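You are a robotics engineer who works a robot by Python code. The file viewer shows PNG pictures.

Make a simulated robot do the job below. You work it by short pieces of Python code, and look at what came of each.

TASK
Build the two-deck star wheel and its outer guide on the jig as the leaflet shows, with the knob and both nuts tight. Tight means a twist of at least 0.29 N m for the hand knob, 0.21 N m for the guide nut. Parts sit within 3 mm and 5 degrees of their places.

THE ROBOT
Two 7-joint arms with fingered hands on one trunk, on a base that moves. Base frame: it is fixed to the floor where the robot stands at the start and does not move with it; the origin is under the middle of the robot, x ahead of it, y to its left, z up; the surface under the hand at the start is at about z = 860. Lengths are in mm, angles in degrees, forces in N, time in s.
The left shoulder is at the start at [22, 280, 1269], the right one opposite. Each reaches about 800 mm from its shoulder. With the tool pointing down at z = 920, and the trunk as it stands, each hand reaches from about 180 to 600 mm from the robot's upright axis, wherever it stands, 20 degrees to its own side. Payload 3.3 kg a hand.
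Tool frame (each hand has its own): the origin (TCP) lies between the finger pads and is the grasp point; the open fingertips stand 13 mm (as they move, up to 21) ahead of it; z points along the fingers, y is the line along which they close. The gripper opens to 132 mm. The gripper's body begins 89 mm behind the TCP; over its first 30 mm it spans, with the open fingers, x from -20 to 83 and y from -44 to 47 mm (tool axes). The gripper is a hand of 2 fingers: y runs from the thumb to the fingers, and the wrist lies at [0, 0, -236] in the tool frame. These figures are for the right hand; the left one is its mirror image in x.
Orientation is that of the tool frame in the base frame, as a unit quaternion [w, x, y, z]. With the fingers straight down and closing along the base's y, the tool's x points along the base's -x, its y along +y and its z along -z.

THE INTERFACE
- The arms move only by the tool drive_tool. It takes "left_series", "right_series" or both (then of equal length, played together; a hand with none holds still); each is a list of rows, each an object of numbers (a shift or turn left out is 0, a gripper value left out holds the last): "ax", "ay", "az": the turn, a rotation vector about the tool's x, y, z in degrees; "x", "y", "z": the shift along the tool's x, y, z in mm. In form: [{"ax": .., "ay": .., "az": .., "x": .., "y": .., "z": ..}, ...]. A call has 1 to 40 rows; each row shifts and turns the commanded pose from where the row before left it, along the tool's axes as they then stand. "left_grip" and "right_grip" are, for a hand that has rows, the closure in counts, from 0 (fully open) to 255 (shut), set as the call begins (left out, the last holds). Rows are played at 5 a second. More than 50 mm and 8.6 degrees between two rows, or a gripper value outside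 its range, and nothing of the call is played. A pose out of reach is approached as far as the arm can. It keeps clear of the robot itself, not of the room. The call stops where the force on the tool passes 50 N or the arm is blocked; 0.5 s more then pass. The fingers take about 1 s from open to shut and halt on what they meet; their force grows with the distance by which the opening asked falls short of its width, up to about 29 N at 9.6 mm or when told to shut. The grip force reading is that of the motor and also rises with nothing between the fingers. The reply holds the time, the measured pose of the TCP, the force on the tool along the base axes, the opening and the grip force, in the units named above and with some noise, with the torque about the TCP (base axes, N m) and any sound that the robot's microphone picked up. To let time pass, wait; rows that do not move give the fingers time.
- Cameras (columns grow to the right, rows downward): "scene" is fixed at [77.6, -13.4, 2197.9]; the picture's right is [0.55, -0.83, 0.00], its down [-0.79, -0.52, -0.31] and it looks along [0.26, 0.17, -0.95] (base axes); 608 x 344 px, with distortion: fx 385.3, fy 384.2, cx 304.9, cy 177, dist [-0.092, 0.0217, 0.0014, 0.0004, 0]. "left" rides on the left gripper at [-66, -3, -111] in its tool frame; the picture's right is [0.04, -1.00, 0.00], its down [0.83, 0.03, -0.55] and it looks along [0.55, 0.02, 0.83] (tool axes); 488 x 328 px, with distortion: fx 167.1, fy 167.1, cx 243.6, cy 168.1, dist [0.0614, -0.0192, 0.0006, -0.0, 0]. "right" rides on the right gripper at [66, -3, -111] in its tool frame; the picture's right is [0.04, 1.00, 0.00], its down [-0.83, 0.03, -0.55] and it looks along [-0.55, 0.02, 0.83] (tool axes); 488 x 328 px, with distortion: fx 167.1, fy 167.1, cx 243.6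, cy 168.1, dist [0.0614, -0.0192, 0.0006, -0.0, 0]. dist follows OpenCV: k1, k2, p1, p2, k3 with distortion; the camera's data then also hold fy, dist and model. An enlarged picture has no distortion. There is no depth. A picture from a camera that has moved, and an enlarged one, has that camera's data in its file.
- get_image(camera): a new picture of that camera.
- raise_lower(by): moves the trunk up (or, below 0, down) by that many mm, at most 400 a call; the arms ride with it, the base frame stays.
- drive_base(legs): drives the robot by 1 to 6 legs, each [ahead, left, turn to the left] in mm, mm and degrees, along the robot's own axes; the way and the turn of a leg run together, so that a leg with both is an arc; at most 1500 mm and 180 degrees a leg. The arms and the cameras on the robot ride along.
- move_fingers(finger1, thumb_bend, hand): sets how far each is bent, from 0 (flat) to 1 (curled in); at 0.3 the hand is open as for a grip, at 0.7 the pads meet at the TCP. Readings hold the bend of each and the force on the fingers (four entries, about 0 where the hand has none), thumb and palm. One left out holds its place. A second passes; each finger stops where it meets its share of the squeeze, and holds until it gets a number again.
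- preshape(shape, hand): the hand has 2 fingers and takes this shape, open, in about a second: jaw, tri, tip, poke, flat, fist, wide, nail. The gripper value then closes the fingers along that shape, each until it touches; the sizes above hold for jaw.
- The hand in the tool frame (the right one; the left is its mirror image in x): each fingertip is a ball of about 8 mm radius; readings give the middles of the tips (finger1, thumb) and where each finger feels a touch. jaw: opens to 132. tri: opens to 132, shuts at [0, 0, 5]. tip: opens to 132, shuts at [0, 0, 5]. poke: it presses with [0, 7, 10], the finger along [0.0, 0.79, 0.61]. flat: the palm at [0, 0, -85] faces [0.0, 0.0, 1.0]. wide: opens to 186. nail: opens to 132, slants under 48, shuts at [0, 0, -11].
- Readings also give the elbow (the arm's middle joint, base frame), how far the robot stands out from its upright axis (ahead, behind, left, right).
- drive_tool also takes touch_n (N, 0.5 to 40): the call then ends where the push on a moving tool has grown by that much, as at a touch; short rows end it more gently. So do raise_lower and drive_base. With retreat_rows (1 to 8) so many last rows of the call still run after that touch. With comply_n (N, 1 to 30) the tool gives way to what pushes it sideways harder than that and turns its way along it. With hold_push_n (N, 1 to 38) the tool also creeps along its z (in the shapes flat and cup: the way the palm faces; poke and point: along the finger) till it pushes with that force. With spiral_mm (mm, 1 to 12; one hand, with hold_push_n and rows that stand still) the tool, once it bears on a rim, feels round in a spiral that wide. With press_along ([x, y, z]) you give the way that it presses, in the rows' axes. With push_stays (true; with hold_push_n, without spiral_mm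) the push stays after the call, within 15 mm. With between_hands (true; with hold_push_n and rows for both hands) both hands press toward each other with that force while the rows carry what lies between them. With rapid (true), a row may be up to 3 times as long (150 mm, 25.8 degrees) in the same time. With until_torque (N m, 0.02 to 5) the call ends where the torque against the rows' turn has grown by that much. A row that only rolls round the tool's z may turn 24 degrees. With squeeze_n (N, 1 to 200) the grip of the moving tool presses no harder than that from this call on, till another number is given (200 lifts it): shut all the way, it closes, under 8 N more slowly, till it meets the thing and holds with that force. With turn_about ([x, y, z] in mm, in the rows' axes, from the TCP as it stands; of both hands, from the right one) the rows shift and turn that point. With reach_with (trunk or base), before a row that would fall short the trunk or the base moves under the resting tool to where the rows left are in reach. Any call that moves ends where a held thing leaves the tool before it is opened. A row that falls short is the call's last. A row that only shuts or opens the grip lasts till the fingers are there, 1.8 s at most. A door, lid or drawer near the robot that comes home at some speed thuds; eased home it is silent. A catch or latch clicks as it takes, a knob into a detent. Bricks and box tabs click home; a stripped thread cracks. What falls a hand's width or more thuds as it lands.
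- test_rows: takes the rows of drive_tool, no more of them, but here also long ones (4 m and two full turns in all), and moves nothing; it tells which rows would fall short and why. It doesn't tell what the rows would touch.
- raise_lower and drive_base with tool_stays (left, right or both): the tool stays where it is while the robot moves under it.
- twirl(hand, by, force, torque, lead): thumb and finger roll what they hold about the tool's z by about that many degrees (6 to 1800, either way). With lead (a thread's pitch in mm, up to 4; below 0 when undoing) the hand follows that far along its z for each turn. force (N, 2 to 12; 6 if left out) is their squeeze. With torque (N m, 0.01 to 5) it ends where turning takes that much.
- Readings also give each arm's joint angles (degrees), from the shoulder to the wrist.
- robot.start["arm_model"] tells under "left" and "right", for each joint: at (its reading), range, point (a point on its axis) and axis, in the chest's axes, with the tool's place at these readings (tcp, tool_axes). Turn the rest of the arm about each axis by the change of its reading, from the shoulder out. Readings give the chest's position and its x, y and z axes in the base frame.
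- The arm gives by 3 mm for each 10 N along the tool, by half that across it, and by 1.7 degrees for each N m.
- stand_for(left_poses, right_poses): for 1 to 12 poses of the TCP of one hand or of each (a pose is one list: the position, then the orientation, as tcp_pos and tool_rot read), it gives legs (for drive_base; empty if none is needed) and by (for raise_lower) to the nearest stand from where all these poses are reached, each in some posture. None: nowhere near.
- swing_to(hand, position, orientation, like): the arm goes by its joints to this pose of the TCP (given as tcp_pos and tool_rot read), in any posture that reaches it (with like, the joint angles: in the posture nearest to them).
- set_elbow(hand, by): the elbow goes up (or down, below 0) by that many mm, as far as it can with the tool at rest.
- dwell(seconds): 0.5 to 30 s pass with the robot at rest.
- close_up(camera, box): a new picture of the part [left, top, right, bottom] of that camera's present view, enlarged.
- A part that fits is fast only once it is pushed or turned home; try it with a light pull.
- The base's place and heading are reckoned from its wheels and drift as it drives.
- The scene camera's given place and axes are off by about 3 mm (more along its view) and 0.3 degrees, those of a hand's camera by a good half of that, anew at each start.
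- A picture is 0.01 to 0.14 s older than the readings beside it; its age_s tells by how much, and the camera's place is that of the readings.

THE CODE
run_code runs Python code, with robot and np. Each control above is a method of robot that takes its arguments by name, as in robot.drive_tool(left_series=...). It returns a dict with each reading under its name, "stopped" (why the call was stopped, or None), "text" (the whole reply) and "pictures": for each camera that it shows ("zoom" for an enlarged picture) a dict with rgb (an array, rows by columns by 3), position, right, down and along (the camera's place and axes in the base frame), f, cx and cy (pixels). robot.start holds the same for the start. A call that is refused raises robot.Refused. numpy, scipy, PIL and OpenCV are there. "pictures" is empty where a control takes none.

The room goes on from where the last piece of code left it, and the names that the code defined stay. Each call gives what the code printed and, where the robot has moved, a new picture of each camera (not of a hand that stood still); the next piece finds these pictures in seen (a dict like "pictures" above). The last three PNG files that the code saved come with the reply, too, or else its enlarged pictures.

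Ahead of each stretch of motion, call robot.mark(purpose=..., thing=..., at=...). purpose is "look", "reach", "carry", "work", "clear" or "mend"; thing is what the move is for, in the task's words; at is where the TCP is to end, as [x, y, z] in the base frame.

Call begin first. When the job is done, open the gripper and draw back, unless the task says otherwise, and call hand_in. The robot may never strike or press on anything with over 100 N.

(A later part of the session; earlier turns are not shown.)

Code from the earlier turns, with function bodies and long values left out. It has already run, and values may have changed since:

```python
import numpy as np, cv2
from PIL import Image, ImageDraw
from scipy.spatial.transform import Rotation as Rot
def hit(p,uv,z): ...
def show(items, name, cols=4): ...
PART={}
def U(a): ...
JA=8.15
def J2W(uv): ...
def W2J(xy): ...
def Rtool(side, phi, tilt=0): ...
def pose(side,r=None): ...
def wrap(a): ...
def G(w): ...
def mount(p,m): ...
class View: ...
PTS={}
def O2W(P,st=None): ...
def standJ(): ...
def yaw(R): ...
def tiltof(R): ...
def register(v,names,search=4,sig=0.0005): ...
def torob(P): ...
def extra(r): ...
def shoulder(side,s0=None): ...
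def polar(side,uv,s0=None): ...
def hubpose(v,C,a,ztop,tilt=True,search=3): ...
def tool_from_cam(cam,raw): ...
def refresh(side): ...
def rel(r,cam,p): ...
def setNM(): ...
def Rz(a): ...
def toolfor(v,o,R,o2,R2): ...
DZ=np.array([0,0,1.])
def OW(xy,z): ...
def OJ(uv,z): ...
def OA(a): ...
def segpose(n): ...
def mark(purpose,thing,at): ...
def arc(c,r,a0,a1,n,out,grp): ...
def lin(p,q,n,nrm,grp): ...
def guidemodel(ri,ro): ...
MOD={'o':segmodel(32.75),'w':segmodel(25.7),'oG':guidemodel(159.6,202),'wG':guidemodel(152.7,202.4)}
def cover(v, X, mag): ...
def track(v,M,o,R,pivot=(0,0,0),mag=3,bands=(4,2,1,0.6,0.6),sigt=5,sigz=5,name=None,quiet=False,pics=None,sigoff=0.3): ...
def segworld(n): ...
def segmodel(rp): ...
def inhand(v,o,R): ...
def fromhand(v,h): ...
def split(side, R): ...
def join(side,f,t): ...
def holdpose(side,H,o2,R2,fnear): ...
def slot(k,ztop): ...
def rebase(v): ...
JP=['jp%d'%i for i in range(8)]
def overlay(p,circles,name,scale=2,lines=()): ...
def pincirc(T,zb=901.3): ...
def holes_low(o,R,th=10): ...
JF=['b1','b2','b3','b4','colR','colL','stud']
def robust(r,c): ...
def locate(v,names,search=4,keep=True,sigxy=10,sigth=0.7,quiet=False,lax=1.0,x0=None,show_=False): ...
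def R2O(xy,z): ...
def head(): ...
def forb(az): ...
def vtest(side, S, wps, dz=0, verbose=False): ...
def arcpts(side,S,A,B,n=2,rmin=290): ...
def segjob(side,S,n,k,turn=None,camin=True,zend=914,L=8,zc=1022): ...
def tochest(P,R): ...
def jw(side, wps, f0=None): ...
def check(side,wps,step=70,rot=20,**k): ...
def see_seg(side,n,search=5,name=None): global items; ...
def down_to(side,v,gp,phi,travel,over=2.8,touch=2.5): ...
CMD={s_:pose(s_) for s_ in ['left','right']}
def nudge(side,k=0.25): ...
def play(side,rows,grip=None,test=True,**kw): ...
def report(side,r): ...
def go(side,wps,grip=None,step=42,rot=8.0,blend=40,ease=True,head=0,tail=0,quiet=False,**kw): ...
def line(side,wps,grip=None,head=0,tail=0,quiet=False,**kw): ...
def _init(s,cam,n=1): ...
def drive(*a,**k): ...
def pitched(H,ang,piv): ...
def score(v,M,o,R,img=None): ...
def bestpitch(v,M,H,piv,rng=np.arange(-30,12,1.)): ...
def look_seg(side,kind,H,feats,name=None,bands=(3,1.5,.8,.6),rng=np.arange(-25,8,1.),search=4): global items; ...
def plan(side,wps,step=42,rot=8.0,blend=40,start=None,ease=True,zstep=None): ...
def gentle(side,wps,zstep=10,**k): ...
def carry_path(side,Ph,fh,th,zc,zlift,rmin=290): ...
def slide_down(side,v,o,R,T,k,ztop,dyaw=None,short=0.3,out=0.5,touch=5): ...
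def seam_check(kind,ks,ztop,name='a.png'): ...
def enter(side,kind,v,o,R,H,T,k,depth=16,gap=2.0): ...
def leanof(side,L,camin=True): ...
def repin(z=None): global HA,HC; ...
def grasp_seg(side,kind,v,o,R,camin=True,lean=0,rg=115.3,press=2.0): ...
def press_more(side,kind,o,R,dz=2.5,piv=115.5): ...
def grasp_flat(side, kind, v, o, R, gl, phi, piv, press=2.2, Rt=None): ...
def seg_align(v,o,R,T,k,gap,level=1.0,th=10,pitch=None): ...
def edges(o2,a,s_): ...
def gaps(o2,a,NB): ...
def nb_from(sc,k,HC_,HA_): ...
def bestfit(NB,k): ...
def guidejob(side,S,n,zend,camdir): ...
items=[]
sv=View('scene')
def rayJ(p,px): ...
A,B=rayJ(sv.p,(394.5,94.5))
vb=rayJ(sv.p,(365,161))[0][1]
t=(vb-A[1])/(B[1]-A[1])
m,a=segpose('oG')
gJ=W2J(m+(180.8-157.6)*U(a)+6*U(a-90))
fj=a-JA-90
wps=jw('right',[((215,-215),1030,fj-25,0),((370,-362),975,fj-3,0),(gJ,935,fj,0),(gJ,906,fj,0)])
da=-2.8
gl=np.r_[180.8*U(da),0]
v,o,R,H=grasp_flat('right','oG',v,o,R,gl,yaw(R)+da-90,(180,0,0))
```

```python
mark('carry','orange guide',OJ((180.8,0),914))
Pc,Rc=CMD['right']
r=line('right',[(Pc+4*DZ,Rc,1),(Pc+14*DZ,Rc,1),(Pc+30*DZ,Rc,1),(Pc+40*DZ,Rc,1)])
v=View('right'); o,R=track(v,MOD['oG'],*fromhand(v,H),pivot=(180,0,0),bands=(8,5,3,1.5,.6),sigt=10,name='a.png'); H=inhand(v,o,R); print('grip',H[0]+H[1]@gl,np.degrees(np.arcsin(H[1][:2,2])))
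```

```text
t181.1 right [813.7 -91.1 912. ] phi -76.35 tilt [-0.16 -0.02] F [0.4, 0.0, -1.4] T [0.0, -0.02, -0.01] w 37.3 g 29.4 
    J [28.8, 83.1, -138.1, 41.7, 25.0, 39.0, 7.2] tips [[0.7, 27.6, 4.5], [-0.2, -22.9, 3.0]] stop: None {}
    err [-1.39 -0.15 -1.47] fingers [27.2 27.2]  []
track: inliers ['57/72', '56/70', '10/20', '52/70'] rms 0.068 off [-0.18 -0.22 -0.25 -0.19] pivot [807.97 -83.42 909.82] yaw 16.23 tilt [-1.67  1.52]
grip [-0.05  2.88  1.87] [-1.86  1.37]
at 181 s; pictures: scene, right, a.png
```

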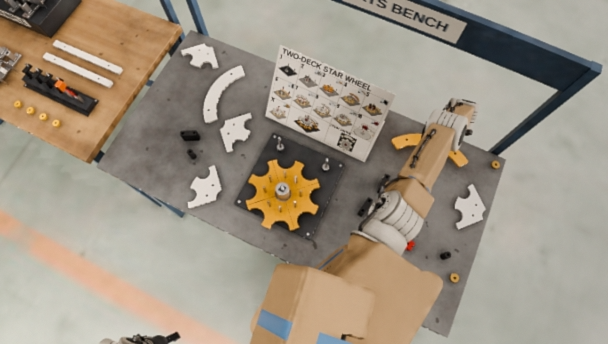

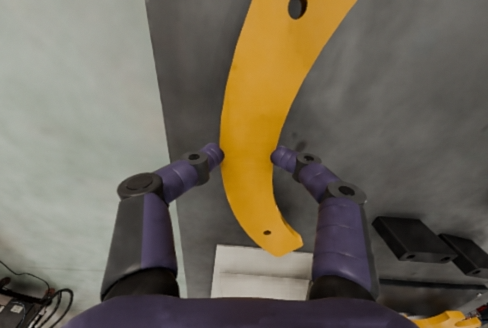

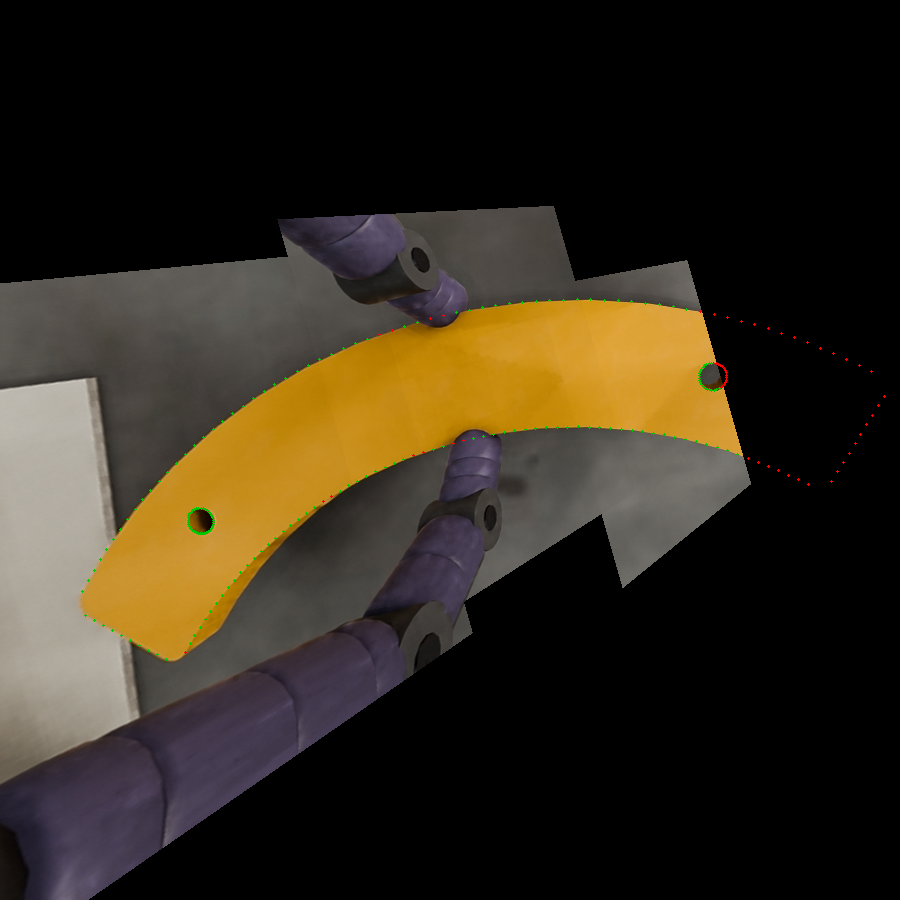

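```python
print(W2J(PTS['colR'][:2]),W2J(PTS['colL'][:2]))
Ph,Rh=toolfor(v,o,R,OJ((-0.3,0),1014),Rz(OA(JA))); fh,th=split('right',Rh); f0,t0=split('right',CMD['right'][1]); fh=f0+wrap(fh-f0); print(Ph,W2J(O2W(Ph)),fh,th)
wps=[(OJ((405,-408),965),f0,t0),(OJ((290,-300),1016),f0+(fh-f0)*.4,th*.4),(OJ((200,-130),1020),fh,th),(Ph,fh,th)]
c=check('right',wps+[(Ph-104*DZ,fh,th)]); print(c); assert c[0]
r=gentle('right',wps,zstep=16,step=32)
items=[]; v=View('right'); o,R=track(v,MOD['oG'],*fromhand(v,H),pivot=(180,0,0),bands=(8,5,3,1.5,.6),sigt=10,name='a.png'); H=inhand(v,o,R); print('grip',H[0]+H[1]@gl,np.degrees(np.arcsin(H[1][:2,2])))
T,dy=locate(v,JF+JP+['postR'],search=5); show(items,'b.png',cols=6)
```

```text
[156.44 -91.54] [156.6   90.28]
[ 517.14  271.12 1015.8 ] [183.2   -9.07] -83.46637657988028 [-1.37 -1.86]
(True, 'every row is in reach', 9)
t186.5 right [ 515.5  274.  1015.1] phi -83.13 tilt [-1.49  1.78] F [0.1, 0.6, -1.0] T [-0.02, -0.05, -0.01] w 36.7 g 29.3 
    J [82.8, 62.8, -94.3, 86.8, -76.8, -2.1, 16.0] tips [[0.7, 27.6, 4.5], [-0.2, -22.9, 3.0]] stop: None {}
    err [-1.64  2.88 -0.7 ] fingers [26.7 26.7]  []
track: inliers ['57/72', '55/70', '10/20', '54/70'] rms 0.072 off [-0.13 -0.23 -0.26 -0.11] pivot [ 510.72  282.16 1013.22] yaw 9.36 tilt [-0.32  1.73]
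grip [-0.09  2.77  2.41] [-3.67  1.36]
located b1:0.23 stud:0.24 jp0:0.09 jp1:0.04 jp2:0.08 jp3:0.17 jp7:0.06 jp4:0.21 shift [-0.95 -0.13 -0.54 -0.   -0.04  0.18]
at 186 s; pictures: scene, right, a.png
```

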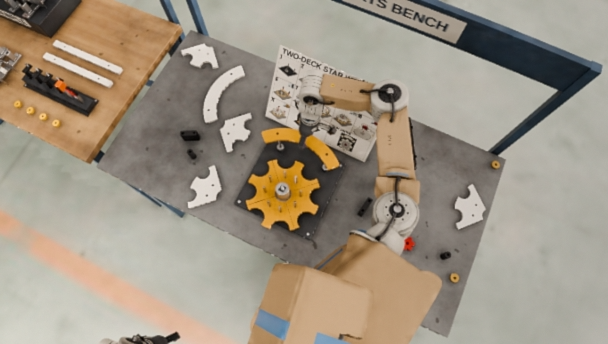

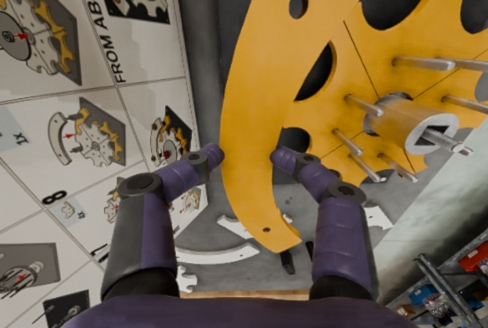

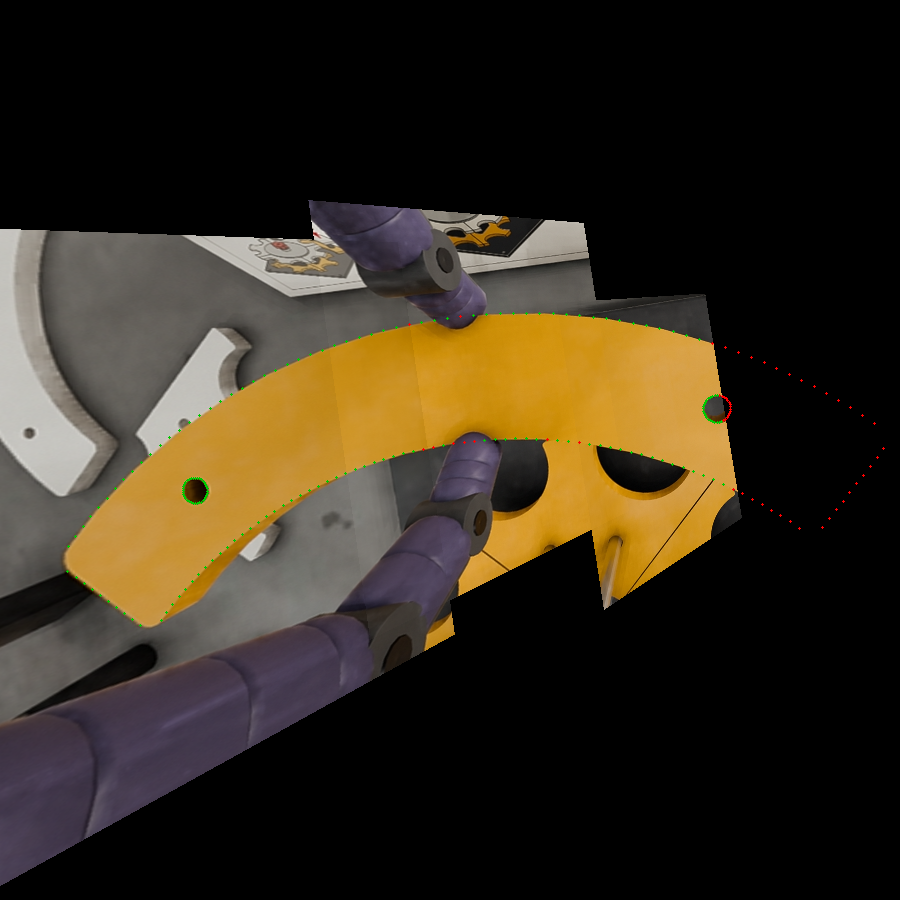

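```python
ZPOST=978.8
def g_align(v,o,R,T,gap,level=1.0):
    hl=np.array([o+R@[157.6,s_*91,-10] for s_ in(-1,1)]); pn=np.array([T(np.r_[PTS[n][:2],ZPOST]) for n in('colR','colL')])
    ang=lambda A:np.degrees(np.arctan2((A[1]-A[0])[1],(A[1]-A[0])[0])); da=wrap(ang(pn)-ang(hl))
    w=np.cross(R[:,2],DZ); D=Rz(da)@Rot.from_rotvec(w/np.linalg.norm(w)*np.arcsin(np.linalg.norm(w))*level).as_matrix()
    print('holes - posts',(hl-pn).round(2).tolist(),'turn %.2f'%da)
    return pn.mean(0)+gap*DZ+D@(v.P-hl.mean(0)),D@v.R,(hl-pn)
def g_look(side,kind,H,name='a.png',feats=JF+JP+['postR'],bands=(5,3,1.5,.8,.6)):
    global items
    items=[]; v=View(side); o,R=track(v,MOD[kind],*fromhand(v,H),pivot=(180,0,0),bands=bands,sigt=10,name=name); H=inhand(v,o,R); print('grip',H[0]+H[1]@gl,np.degrees(np.arcsin(H[1][:2,2])))
    T,dy=locate(v,feats,search=4); return v,o,R,H,T
P1,R1,d=g_align(v,o,R,T,3.5)
r=line('right',[(P1+6*DZ,R1,2),(P1,R1,2)])
v,o,R,H,T=g_look('right','oG',H); P1,R1,d=g_align(v,o,R,T,2)
p=v.z(T(PTS['postR']),4); overlay(p,[(T(PTS['postR']),3,(255,0,0)),(o+R@[157.6,-91,0],4.47,(0,255,0)),(o+R@[157.6,-91,-10],4.47,(0,255,255))],'b.png')
```

```text
holes - posts [[0.38, 3.18, 27.75], [-0.09, 3.19, 22.19]] turn -0.14
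t187.6 right [516.1 269.3 994.1] phi -83.48 tilt [-1.91  3.54] F [1.0, 0.4, -0.7] T [-0.02, -0.03, -0.02] w 36.7 g 29.2 
    J [78.9, 64.5, -94.4, 88.5, -71.3, -4.2, 15.9] tips [[0.7, 27.6, 4.5], [-0.2, -22.9, 3.0]] stop: None {}
    err [ 0.64 -0.78  0.02] fingers [26.7 26.7]  []
track: inliers ['57/72', '57/70', '10/20', '52/70'] rms 0.073 off [-0.12 -0.23 -0.29 -0.11] pivot [511.25 277.55 991.82] yaw 9.10 tilt [0.09 0.12]
grip [-0.09  2.75  2.4 ] [-3.83  1.36]
located b1:0.16 stud:0.29 jp0:0.10 jp1:0.07 jp2:0.09 jp3:0.12 jp7:0.10 postR:0.05 shift [ 0.07 -0.93  0.23  0.03  0.02  0.16]
holes - posts [[-0.51, -0.38, 3.04], [-0.27, -0.16, 2.59]] turn 0.09
at 188 s; pictures: scene, right, a.png, b.png
```

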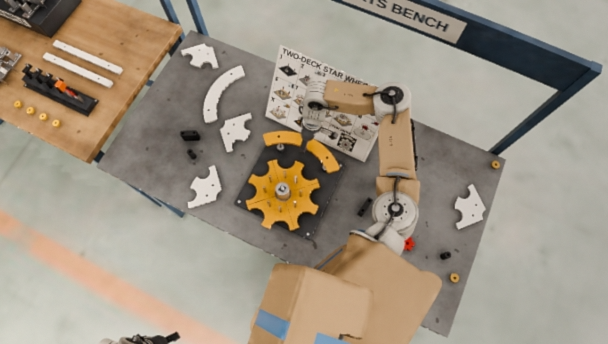

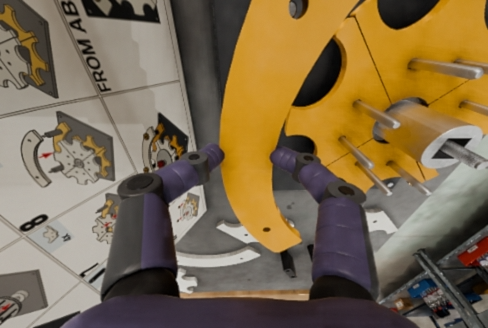

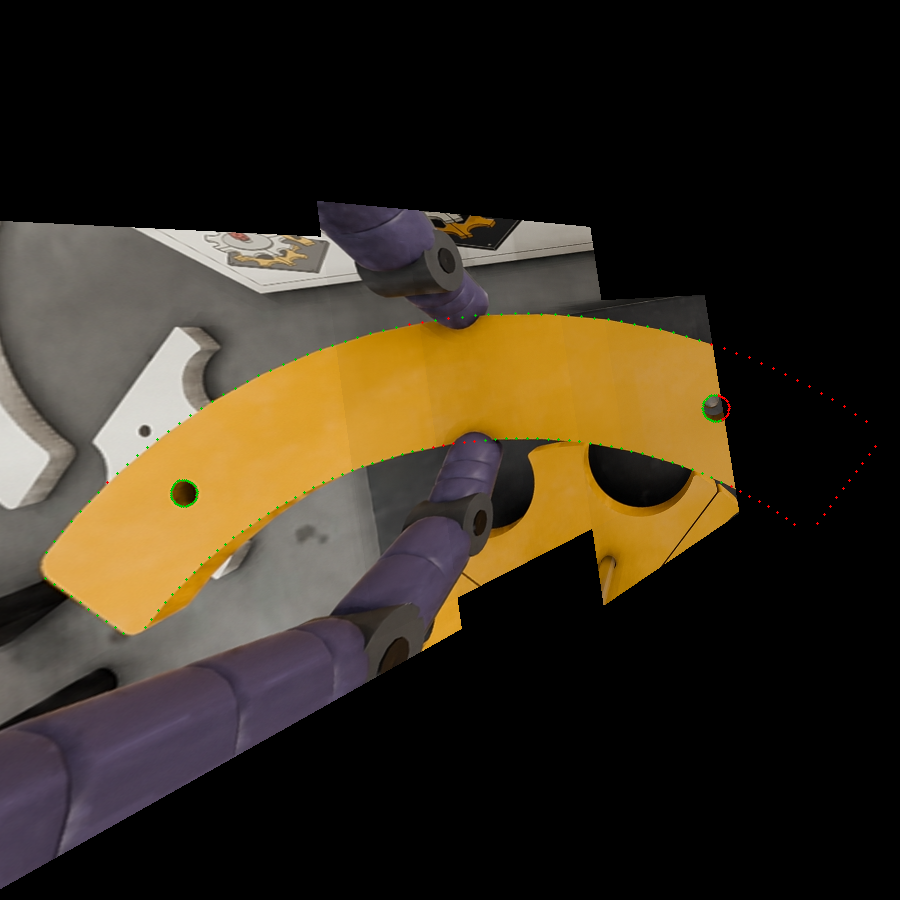

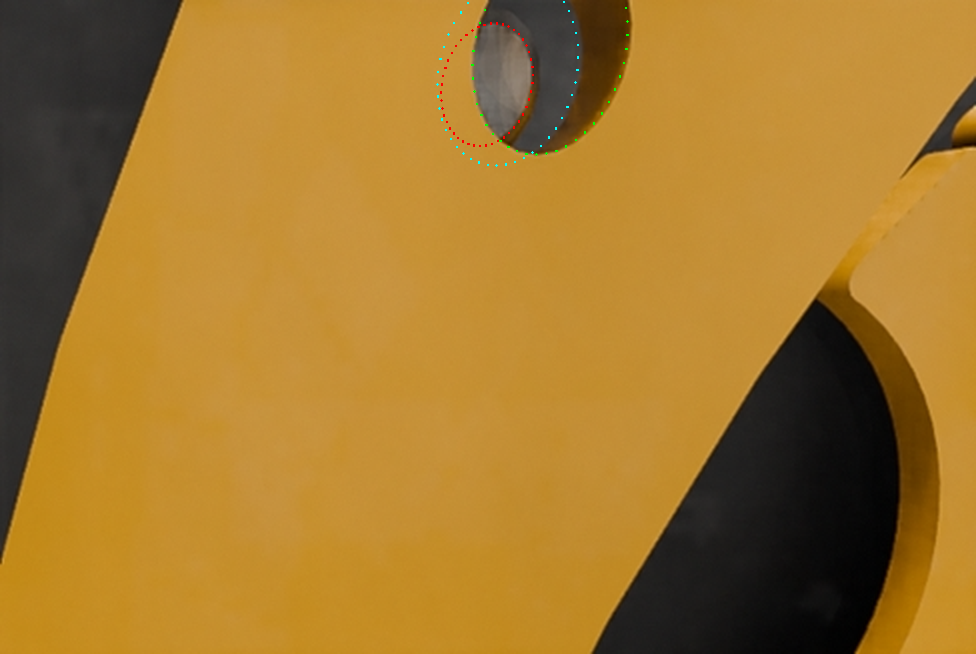

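```python
r=line('right',[(P1,R1,1),(P1-.5*DZ,R1,1),(P1-18*DZ,R1,5)],touch_n=3)
v,o,R,H,T=g_look('right','oG',H); P2,R2,d=g_align(v,o,R,T,2)
p=v.z(o+R@[157.6,91,0],5); Image.fromarray(p['rgb']).save('b.png')
```

```text
t189.2 right [514.5 269.4 989.5] phi -83.64 tilt [-1.9   3.54] F [-0.1, 2.2, -1.1] T [-0.01, -0.01, -0.06] w 36.7 g 29.4 
    J [78.1, 64.3, -94.4, 88.5, -70.5, -4.6, 16.0] tips [[0.7, 27.6, 4.5], [-0.2, -22.9, 3.0]] stop: stopped in row 5 (right hand): the force on the tool changed by as much as was asked; the commanded pose now lies on the row's line, as far along as the tool got {}
    err [-1.93  0.12  0.  ] fingers [27.3 27.4]  []
track: inliers ['26/72', '32/70', '0/20', '45/70'] rms 0.102 off [ 0.02 -1.97  0.   -0.28] pivot [508.82 278.79 992.12] yaw 10.25 tilt [-1.79  3.73]
grip [-1.68  3.56 -3.08] [-7.66  2.8 ]
located b1:0.10 jp0:0.13 jp1:0.15 jp2:0.05 postR:0.06 jp3:0.31 shift [-0.08 -0.22  0.8  -0.01  0.03  0.17]
holes - posts [[-0.77, -0.41, 8.43], [-3.75, -1.19, -4.22]] turn -0.97
at 189 s; pictures: scene, right, a.png, b.png
```

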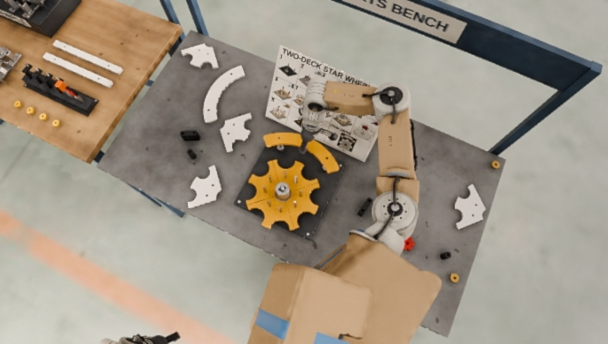

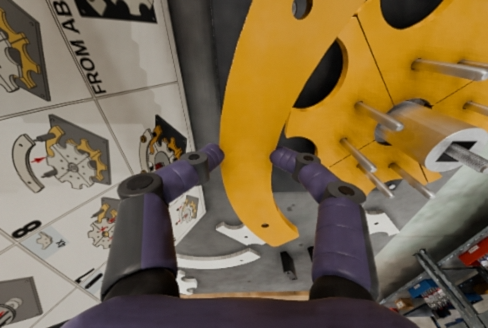

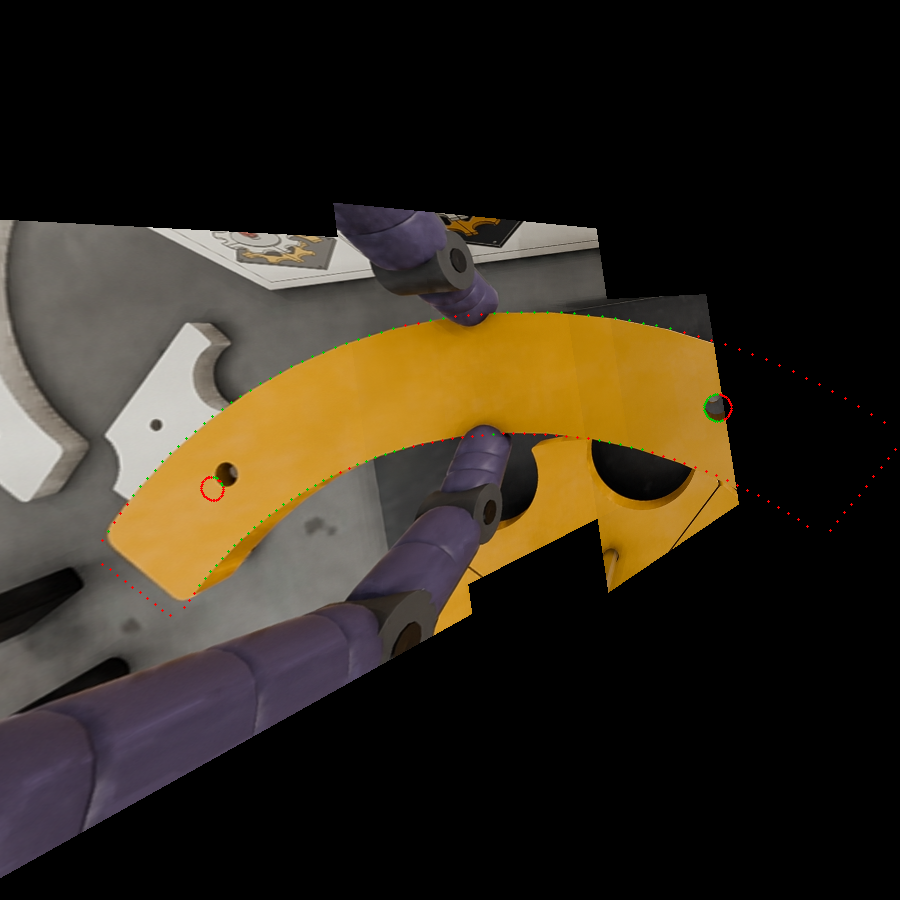

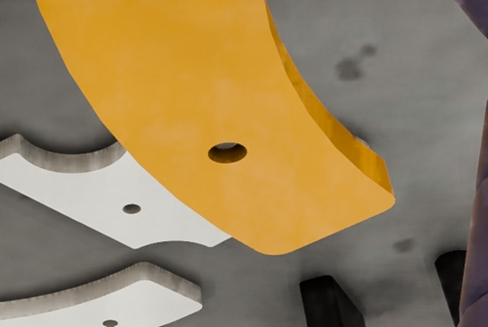

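```python
H0=(None,None)
def rolled(H,ang,piv):
    pv=H[0]+H[1]@np.array(piv,float); Rn=H[1]@Rot.from_euler('x',ang,degrees=True).as_matrix(); return pv-Rn@np.array(piv,float),Rn
def mkH(gp,gl,yawd,rx,ry):
    Rn=Rot.from_euler('ZYX',[yawd,ry,rx],degrees=True).as_matrix(); return Rn
def g_track(v,kind,Hg,rng=np.arange(-14,14.1,1.),name=None):
    piv=gl+[0,0,-3]; o,R=fromhand(v,Hg); p=v.z(o+MOD[kind][0].mean(0)@R.T,1.0)
    sc=[score(v,MOD[kind],*fromhand(v,rolled(Hg,a,piv)),p) for a in rng]; a=rng[int(np.argmax(sc))]; print('roll',a)
    o,R=track(v,MOD[kind],*fromhand(v,rolled(Hg,a,piv)),pivot=gl,bands=(2.5,1.5,.8,.6),sigt=10,sigz=1,name=name); H=inhand(v,o,R); print('grip',H[0]+H[1]@gl,np.degrees(np.arcsin(H[1][:2,2]))); return o,R,H
# rebuild the last good in-hand pose
Rg=Rz(9.10); Rt_=join('right',-83.48,[-1.91,3.54]); Hr=Rt_.T@Rg; Hg=(np.array([-0.09,2.75,2.4])-Hr@gl,Hr)
o,R,H=g_track(v,'oG',Hg,name='a.png'); P2,R2,d=g_align(v,o,R,T,2)
p=v.z(T(PTS['postR']),4); overlay(p,[(T(PTS['postR']),3,(255,0,0)),(o+R@[157.6,-91,0],4.47,(0,255,0)),(o+R@[157.6,-91,-10],4.47,(0,255,255))],'b.png')
```

```text
roll -11.0
track: inliers ['57/72', '58/70', '10/20', '54/70'] rms 0.078 off [-0.15 -0.23 -0.36 -0.06] pivot [511.85 269.21 987.13] yaw 8.49 tilt [-0.15  3.16]
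grip [-0.21  2.63  2.43] [-6.91  1.23]
holes - posts [[-2.61, -1.09, 2.16], [-0.41, -0.85, -7.81]] turn 0.70
at 189 s; pictures: a.png, b.png
```

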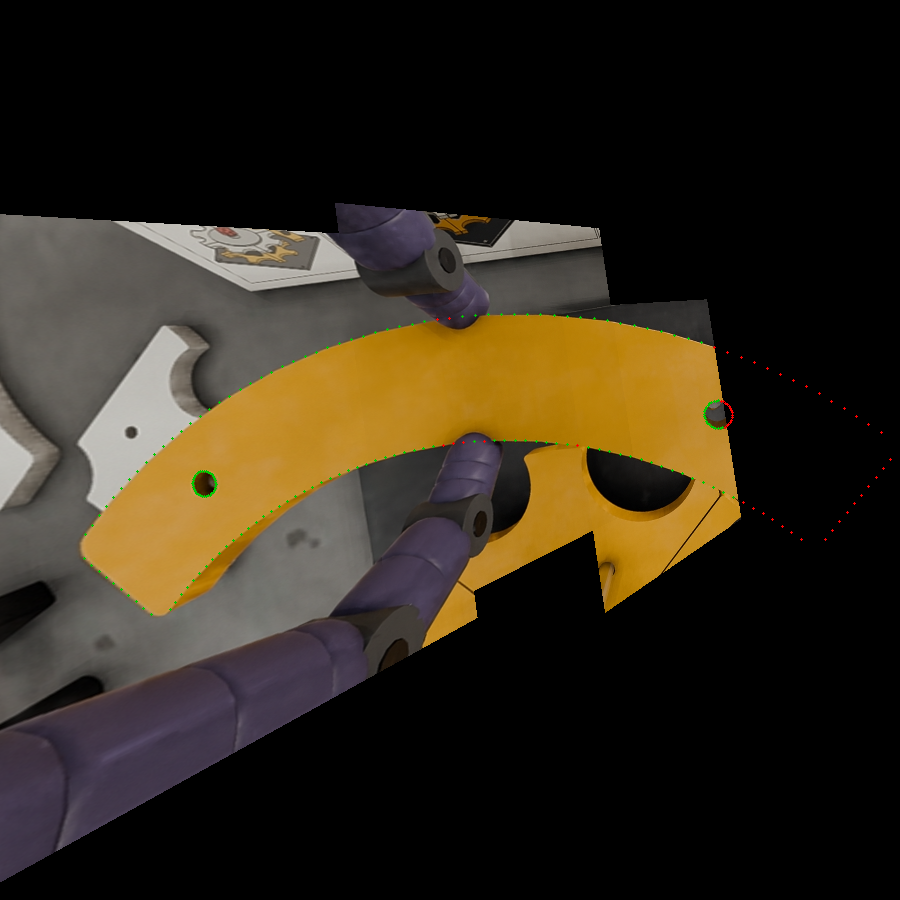

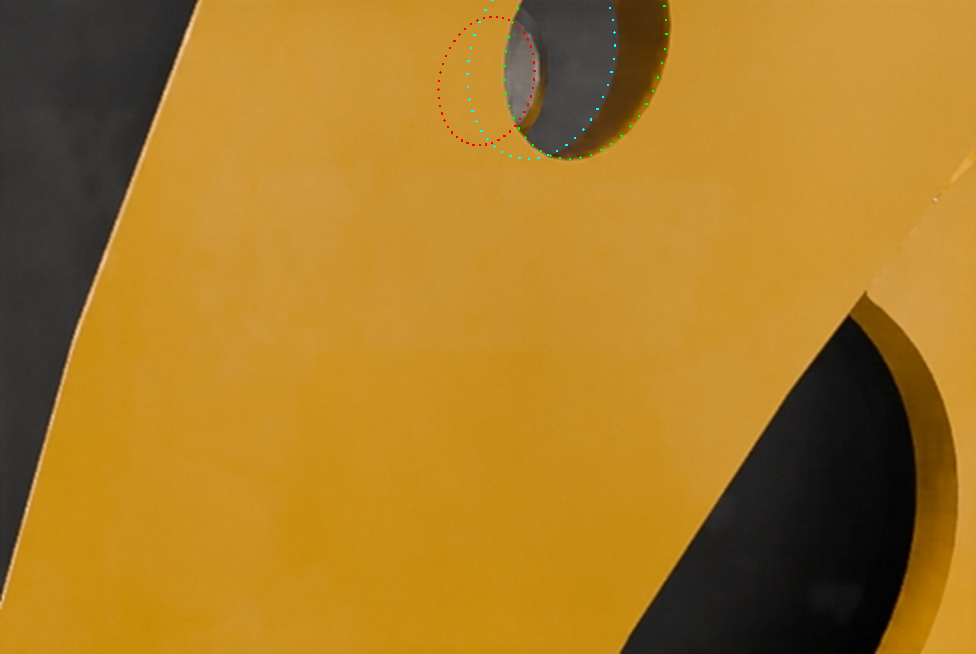

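```python
def rel(side,v,P1,R1,k=0.0):
    # the wanted change of the measured pose, applied to the commanded one
    Pc,Rc=CMD[side]; return Pc+(P1-v.P)+k*(v.P-Pc),R1@v.R.T@Rc
def g_look(side,kind,H,name='a.png',feats=JF+JP+['postR'],rng=np.arange(-8,8.1,1.)):
    global items
    items=[]; v=View(side); o,R,H=g_track(v,kind,H,rng,name=name); T,dy=locate(v,feats,search=4); return v,o,R,H,T
def posthole(v,o,R,T,name='b.png'):
    p=v.z(T(PTS['postR']),4); overlay(p,[(T(PTS['postR']),3,(255,0,0)),(o+R@[157.6,-91,0],4.47,(0,255,0)),(o+R@[157.6,-91,-10],4.47,(0,255,255))],name)
P1,R1,d=g_align(v,o,R,T,0,level=0); P1[2]=v.P[2]
print(P1-v.P, CMD['right'][0]-v.P)
Pn,Rn=rel('right',v,P1,R1,0.2)
r=line('right',[(Pn,Rn,2)])
v,o,R,H,T=g_look('right','oG',H); P1,R1,d=g_align(v,o,R,T,0,level=0); posthole(v,o,R,T)
```

```text
holes - posts [[-2.61, -1.09, 2.16], [-0.41, -0.85, -7.81]] turn 0.70
[1.57 1.3  0.  ] [0.47 0.03 0.01]
t189.9 right [516.4 268.8 990.2] phi -82.99 tilt [-1.83  3.29] F [-0.1, -0.7, -1.4] T [0.03, -0.06, -0.06] w 36.7 g 28.9 
    J [78.3, 63.9, -94.6, 87.3, -70.6, -4.0, 14.6] tips [[0.7, 27.6, 4.5], [-0.2, -22.9, 3.0]] stop: None {}
    err [-0.11 -1.67  0.72] fingers [27.6 27. ]  []
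roll 3.0
track: inliers ['55/72', '58/70', '10/20', '51/70'] rms 0.072 off [-0.15 -0.23 -0.35 -0.09] pivot [513.67 269.3  987.64] yaw 9.21 tilt [ 0.25 -0.38]
grip [-0.04  2.72  2.44] [-3.09  1.22]
located b1:0.20 jp0:0.07 jp1:0.12 jp2:0.05 postR:0.04 jp3:0.26 shift [-0.29 -0.96  0.94 -0.08  0.    0.02]
holes - posts [[0.61, 0.1, -2.73], [0.1, 0.19, -1.17]] turn -0.16
at 190 s; pictures: scene, a.png, b.png
```

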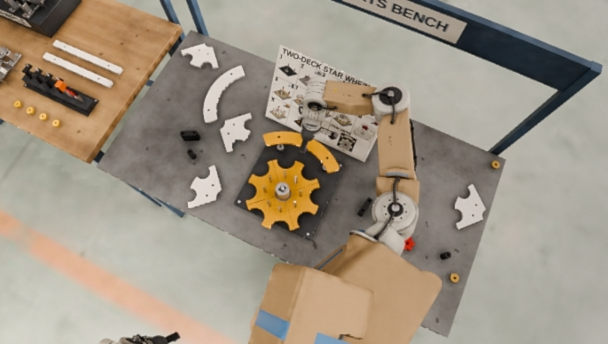

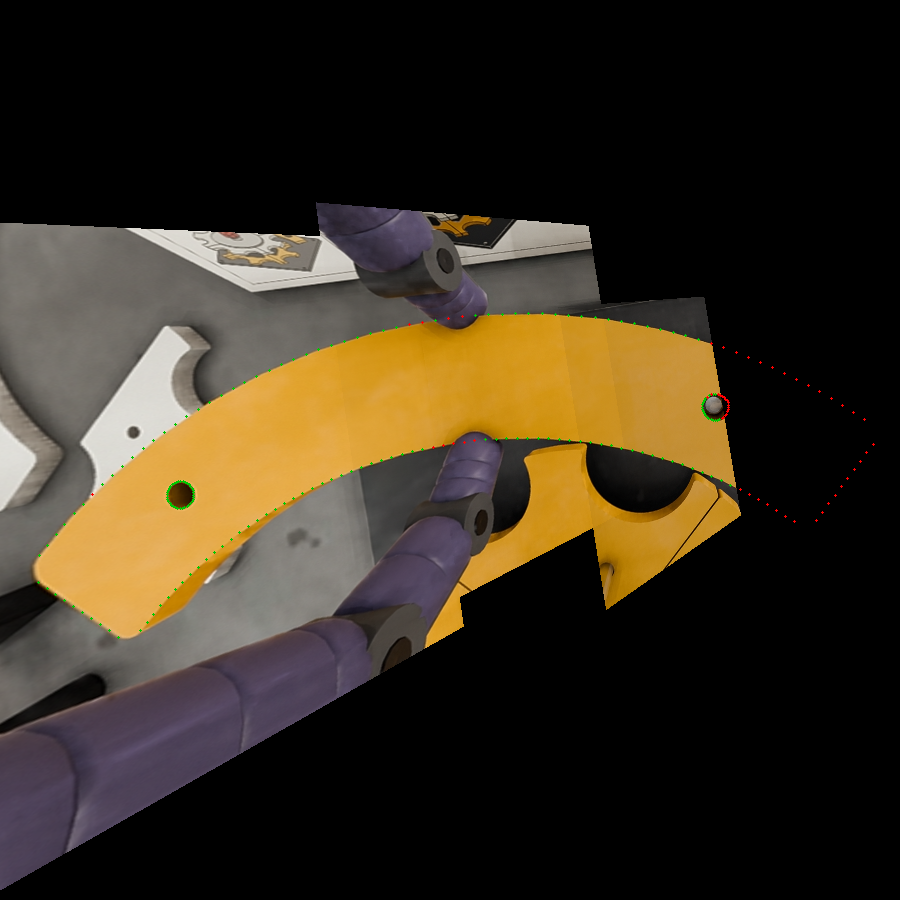

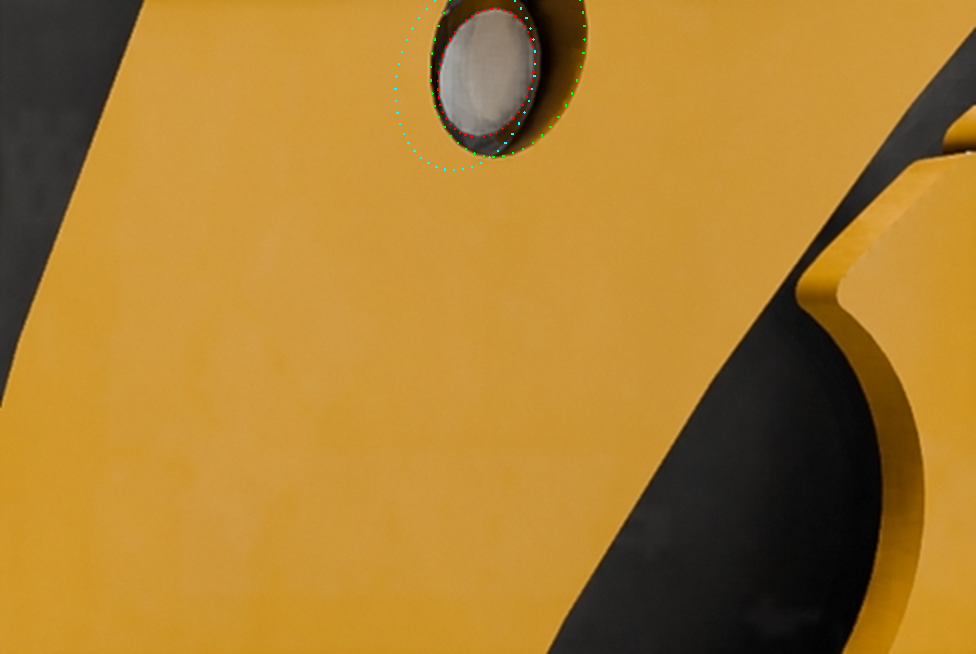

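```python
zt=T(np.r_[PTS['colR'][:2],911.2])[2]; h=(o+R@[170,0,0])[2]-zt; print(h)
Pn,Rn=rel('right',v,P1,v.R,0.3); Pn[2]=CMD['right'][0][2]
c=check('right',[(Pn-(h+2)*DZ,*split('right',Rn))]); print(c)
r=line('right',[(Pn-4*DZ,Rn,1),(Pn-(h-6)*DZ,Rn,14),(Pn-(h+0.8)*DZ,Rn,3)],touch_n=6,tail=1)
v,o,R,H,T=g_look('right','oG',H); P1,R1,d=g_align(v,o,R,T,0,level=0); print('top above nominal',[(o+R@[157.6,s*91,0])[2]-T(np.r_[PTS['colR'][:2],911.2])[2] for s in(-1,1)])
```

```text
75.48475725756089
(True, 'every row is in reach', 2)
t193.9 right [516.2 271.3 914. ] phi -82.90 tilt [-1.92  3.37] F [-0.4, 1.0, 0.2] T [-0.01, 0.02, -0.04] w 37.1 g 28.9 
    J [67.7, 58.5, -96.7, 77.2, -58.3, -5.0, 9.6] tips [[0.2, 28.2, 4.3], [-0.4, -24.3, 3.5]] stop: None {}
    err [0.11 1.88 0.41] fingers [27.4 28. ]  []
roll -1.0
track: inliers ['43/72', '57/70', '10/20', '48/70'] rms 0.067 off [-0.26 -0.19 -0.42 -0.11] pivot [513.41 271.38 911.57] yaw 9.33 tilt [0.58 0.11]
grip [-0.04  2.36  2.23] [-3.65  0.86]
located b4:0.00 shift [-0.2   1.47  0.02  0.    0.    0.  ]
holes - posts [[0.42, -0.38, -76.99], [-0.55, -0.36, -77.05]] turn -0.30
top above nominal [np.float64(0.6120295043095894), np.float64(0.5560365745257059)]
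at 194 s; pictures: scene, right, a.png
```

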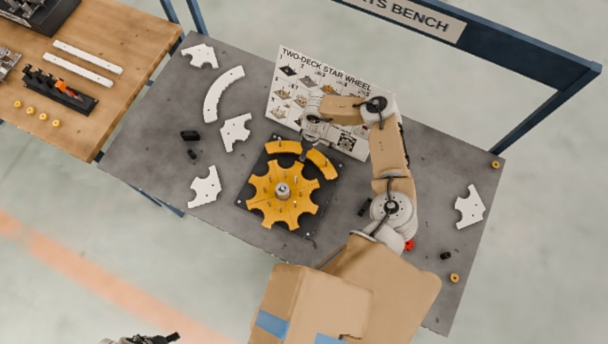

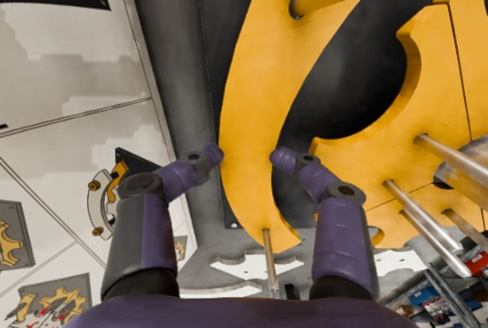

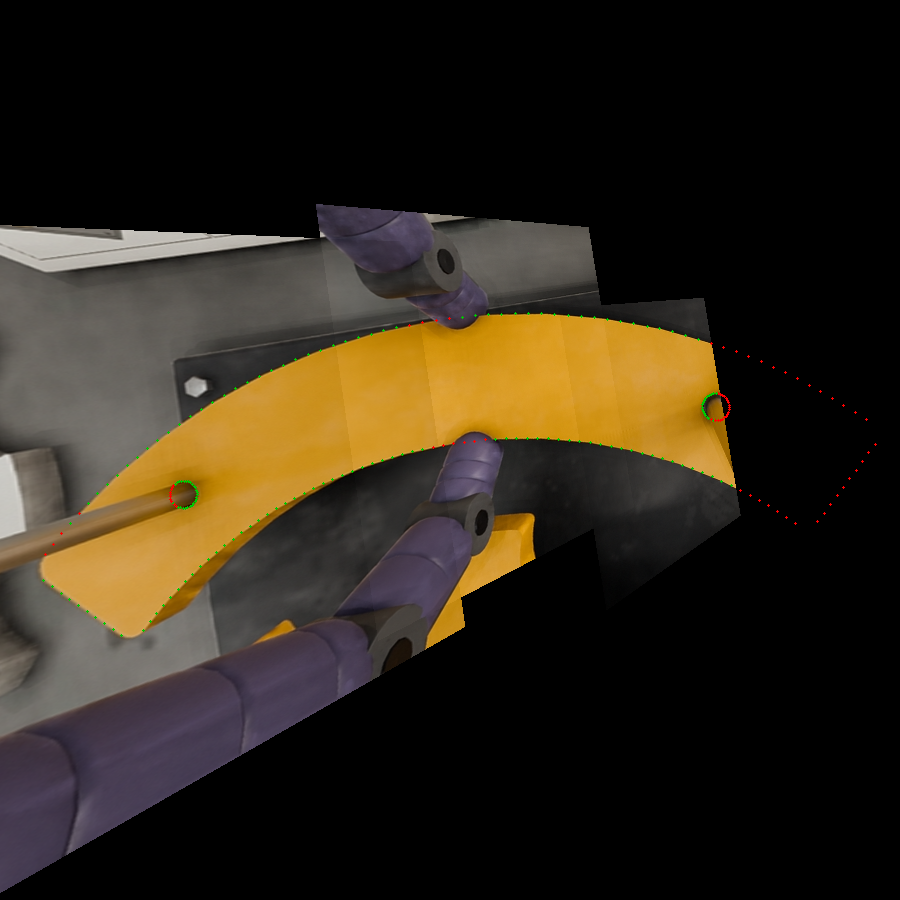

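```python
Pc,Rc=CMD['right']
mark('clear','orange guide',np.r_[Pc[:2],1015])
r=line('right',[(Pc+6*DZ,Rc,1),(Pc+30*DZ,Rc,1),(Pc+65*DZ,Rtool('right',split('right',Rc)[0]),1),(Pc+92*DZ,Rtool('right',split('right',Rc)[0]),1),(Pc+102*DZ,Rtool('right',split('right',Rc)[0]),1)],grip=G(53),head=4)
items=[]; v=View('right'); T,dy=locate(v,JF+JP+['postR'],search=4)
o,R=track(v,MOD['oG'],T(np.r_[J2W((-0.8,-0.6)),911.2]),Rz(JA+dy),pivot=(170,0,0),bands=(3,1.5,.8,.6),sigt=3,sigz=2,name='a.png')
print('holes',[(o+R@[157.6,s*91,0]-T(np.r_[PTS[n][:2],911.2])).round(2) for s,n in((-1,'colR'),(1,'colL'))])
```

```text
t196.7 right [ 515.4  269.  1014.8] phi -82.87 tilt [-0.01  0.16] F [0.1, 0.0, 0.0] T [0.02, 0.04, 0.02] w 54.9 g 0.1 
    J [86.0, 61.4, -99.0, 87.0, -76.8, -1.5, 17.6] tips [[-0.3, 34.6, 4.5], [0.6, -35.5, 4.3]] stop: None {}
    err [-0.49 -1.98 -0.9 ] fingers [0.  0.1]  []
located b1:0.28 b4:0.17 stud:0.23 jp0:0.16 jp1:0.14 jp2:0.04 jp3:0.13 jp7:0.05 postR:0.05 jp4:0.14 shift [-0.71 -1.04  0.26 -0.12 -0.01  0.07]
track: inliers ['47/72', '61/70', '10/20', '58/70'] rms 0.081 off [-0.17 -0.12 -0.5  -0.03] pivot [500.76 276.07 910.99] yaw 9.31 tilt [-0.2  -0.02]
holes [array([ 0.11,  0.08, -0.67]), array([-0.57,  0.15, -0.32])]
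at 197 s; pictures: scene, right, a.png
```

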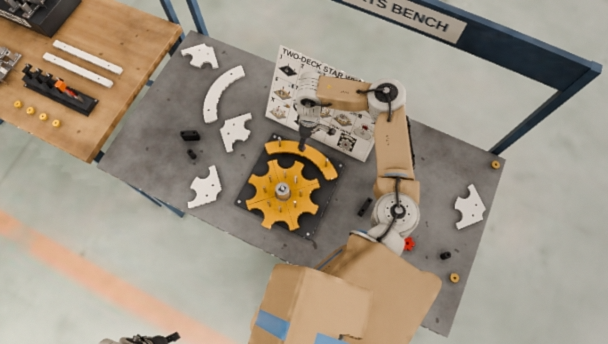

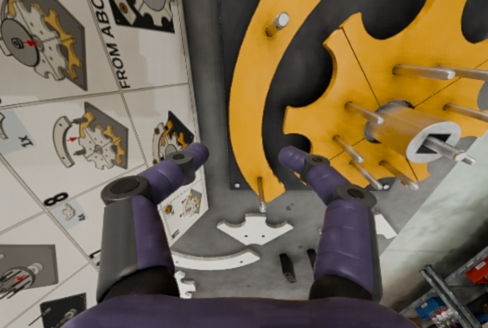

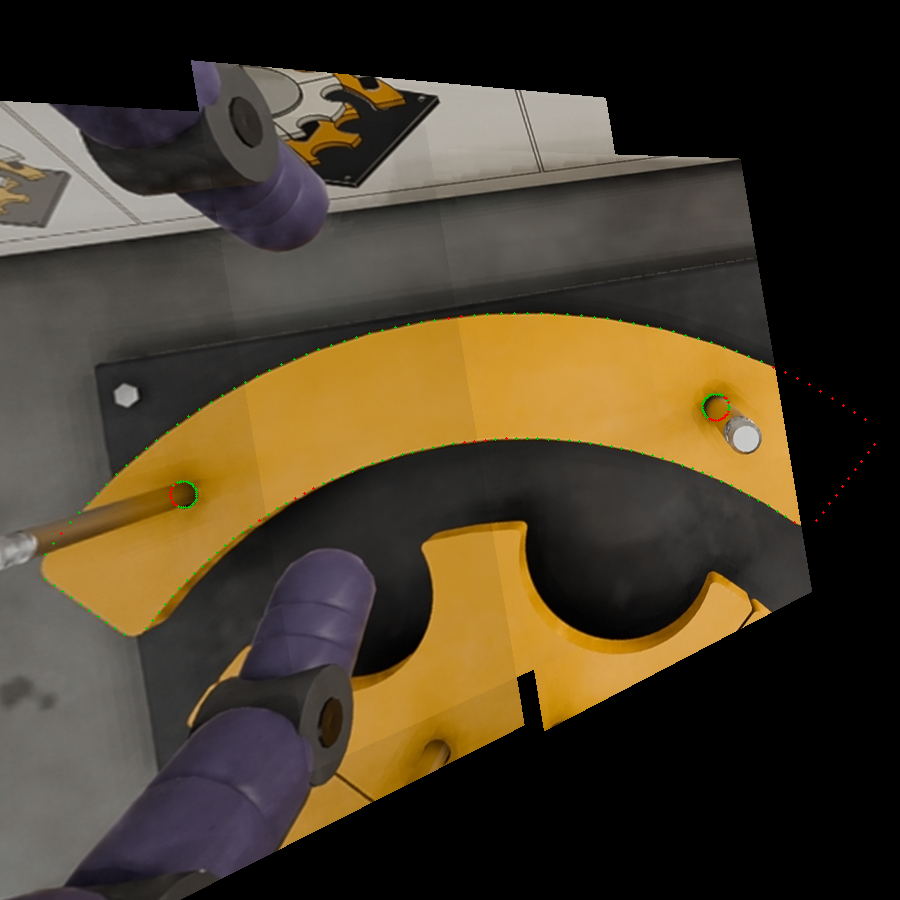

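```python
print([k for k in PTS if k.startswith('blk') or k.startswith('slv')],{k:PART[k] for k in PART if k.startswith('blk') or k.startswith('slv')})
BL={'blkA':((191,-304),1.4),'blkB':((82,-276),-11),'blkC':((89,-388),-10.7),'blkL':((58,421),117.8)}
def blockjob(side,S,n,k,fp,fe):
    g_=np.array(BL[n][0],float); e=58.26*U(90*k)+[-1,0]
    return [(g_,945,fp,0),(g_,902,fp,0),(g_,990,fp,0)]+[(q,1040,fp+(fe-fp)*s_,0) for q,s_ in arcpts(side,S,g_,e)]+[(e,1040,fe,0),(e,952,fe,0)]
for S in [(-383,-197,43),(-380,-210,48),(-375,-200,40)]:
    print(S)
    for n,k,fp,fe in [('blkA',0,-88.6,-180),('blkA',3,-88.6,-90),('blkB',2,-101,-180),('blkB',3,-101,-90),('blkC',2,-100.7,-180),('blkC',3,-100.7,-90),('blkB',1,-101,-90)]:
        print(' ',n,k,vtest('right',S,blockjob('right',S,n,k,fp,fe)))
```

```text
[] {'slvR': {'m': array([ 474.7, -331.2]), 'g': array([ 474.7, -331.2]), 'a': 0}, 'slvL': {'m': array([289. , 621.6]), 'g': array([289. , 621.6]), 'a': 0}, 'blkA': {'m': array([578.25, -24.8 ]), 'g': array([578.25, -24.8 ]), 'a': np.float64(99.57422788509183)}, 'blkB': {'m': array([466.15, -12.45]), 'g': array([466.15, -12.45]), 'a': np.float64(87.15786211634433)}, 'blkC': {'m': array([ 488.75, -121.95]), 'g': array([ 488.75, -121.95]), 'a': np.float64(87.41595814364314)}, 'blkL': {'m': array([343.8, 674.3]), 'g': array([343.8, 674.3]), 'a': np.float64(35.94760207637835)}}
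(-383, -197, 43)
  blkA 0 ('ok', [25, 25, 25, -18, -61, -110, -110], [(376, -30), (451, 15)])
  blkA 3 ('ok', [25, 25, 25, 12, -1, -25, -25], [(376, -30), (372, 18)])
  blkB 2 ('ok', [5, 5, 5, -37, -87, -132, -132], [(280, -19), (403, 30)])
  blkB 3 ('ok', [5, 5, 5, -3, -13, -25, -25], [(280, -19), (372, 18)])
  blkC 2 ('ok', [24, 24, 24, -21, -81, -132, -132], [(264, -43), (403, 30)])
  blkC 3 ('ok', [24, 24, 24, 11, -6, -25, -25], [(264, -43), (372, 18)])
  blkB 1 ('ok', [5, 5, 5, -7, -24, -35, -35], [(280, -19), (478, 25)])
(-380, -210, 48)
  blkA 0 ('ok', [25, 25, 25, -19, -63, -110, -110], [(356, -35), (437, 12)])
  blkA 3 ('ok', [25, 25, 25, 11, -3, -26, -26], [(356, -35), (358, 16)])
  blkB 2 ('ok', [3, 3, 3, -36, -88, -133, -133], [(261, -24), (393, 27)])
  blkB 3 ('ok', [3, 3, 3, -3, -14, -26, -26], [(261, -24), (358, 16)])
  blkC 2 ('ok', [24, 24, 24, -22, -83, -133, -133], [(246, -49), (393, 27)])
  blkC 3 ('ok', [24, 24, 24, 10, -3, -26, -26], [(246, -49), (358, 16)])
  blkB 1 ('ok', [3, 3, 3, -10, -24, -35, -35], [(261, -24), (466, 22)])
(-375, -200, 40)
  blkA 0 ('ok', [24, 24, 24, -18, -63, -113, -113], [(381, -25), (464, 19)])
  blkA 3 ('ok', [24, 24, 24, 11, -4, -27, -27], [(381, -25), (385, 22)])
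  blkB 2 ('ok', [3, 3, 3, -39, -90, -134, -134], [(288, -14), (417, 33)])
  blkB 3 ('ok', [3, 3, 3, -4, -16, -27, -27], [(288, -14), (385, 22)])
  blkC 2 ('ok', [22, 22, 22, -22, -84, -134, -134], [(267, -37), (417, 33)])
  blkC 3 ('ok', [22, 22, 22, 9, -9, -27, -27], [(267, -37), (385, 22)])
  blkB 1 ("NO(pre 2 of 11) row 11 (row 11: the arm would meet the robot's body; short by 65.0 mm and 0.0 degrees; the last pose ", [3, 3, 3, -9, -26, -37, -37], [(288, -14), (491, 28)])
at 197 s; pictures: scene
```

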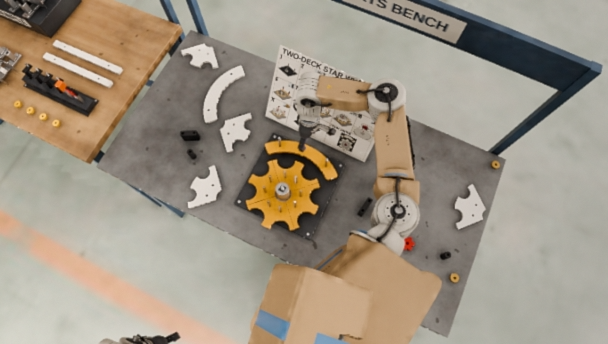

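```python
mark('reach','spacer block',OJ(BL['blkA'][0],903))
r=drive((-382,-203,44.5))
items=[]; v=View('right'); print(v.P, W2J(O2W(v.P)), split('right',v.R)[0]-OA(JA))
T,dy=locate(v,JF+JP+['postR'],search=10,keep=False,sigxy=20,sigth=2); show(items[:12],'a.png',cols=6)
```

```text
legs [[ 65.47  81.74 -35.62]]
stand [-381.13 -204.98   43.02] None t 198.9 [421.0, 309.0, 537.0, 587.0] []
[ 584.78    2.34 1015.58] [ 207.57 -285.16] -129.0081974224967
located NOTHING shift [0. 0. 0. 0. 0. 0.]
at 199 s; pictures: scene, right, left
```

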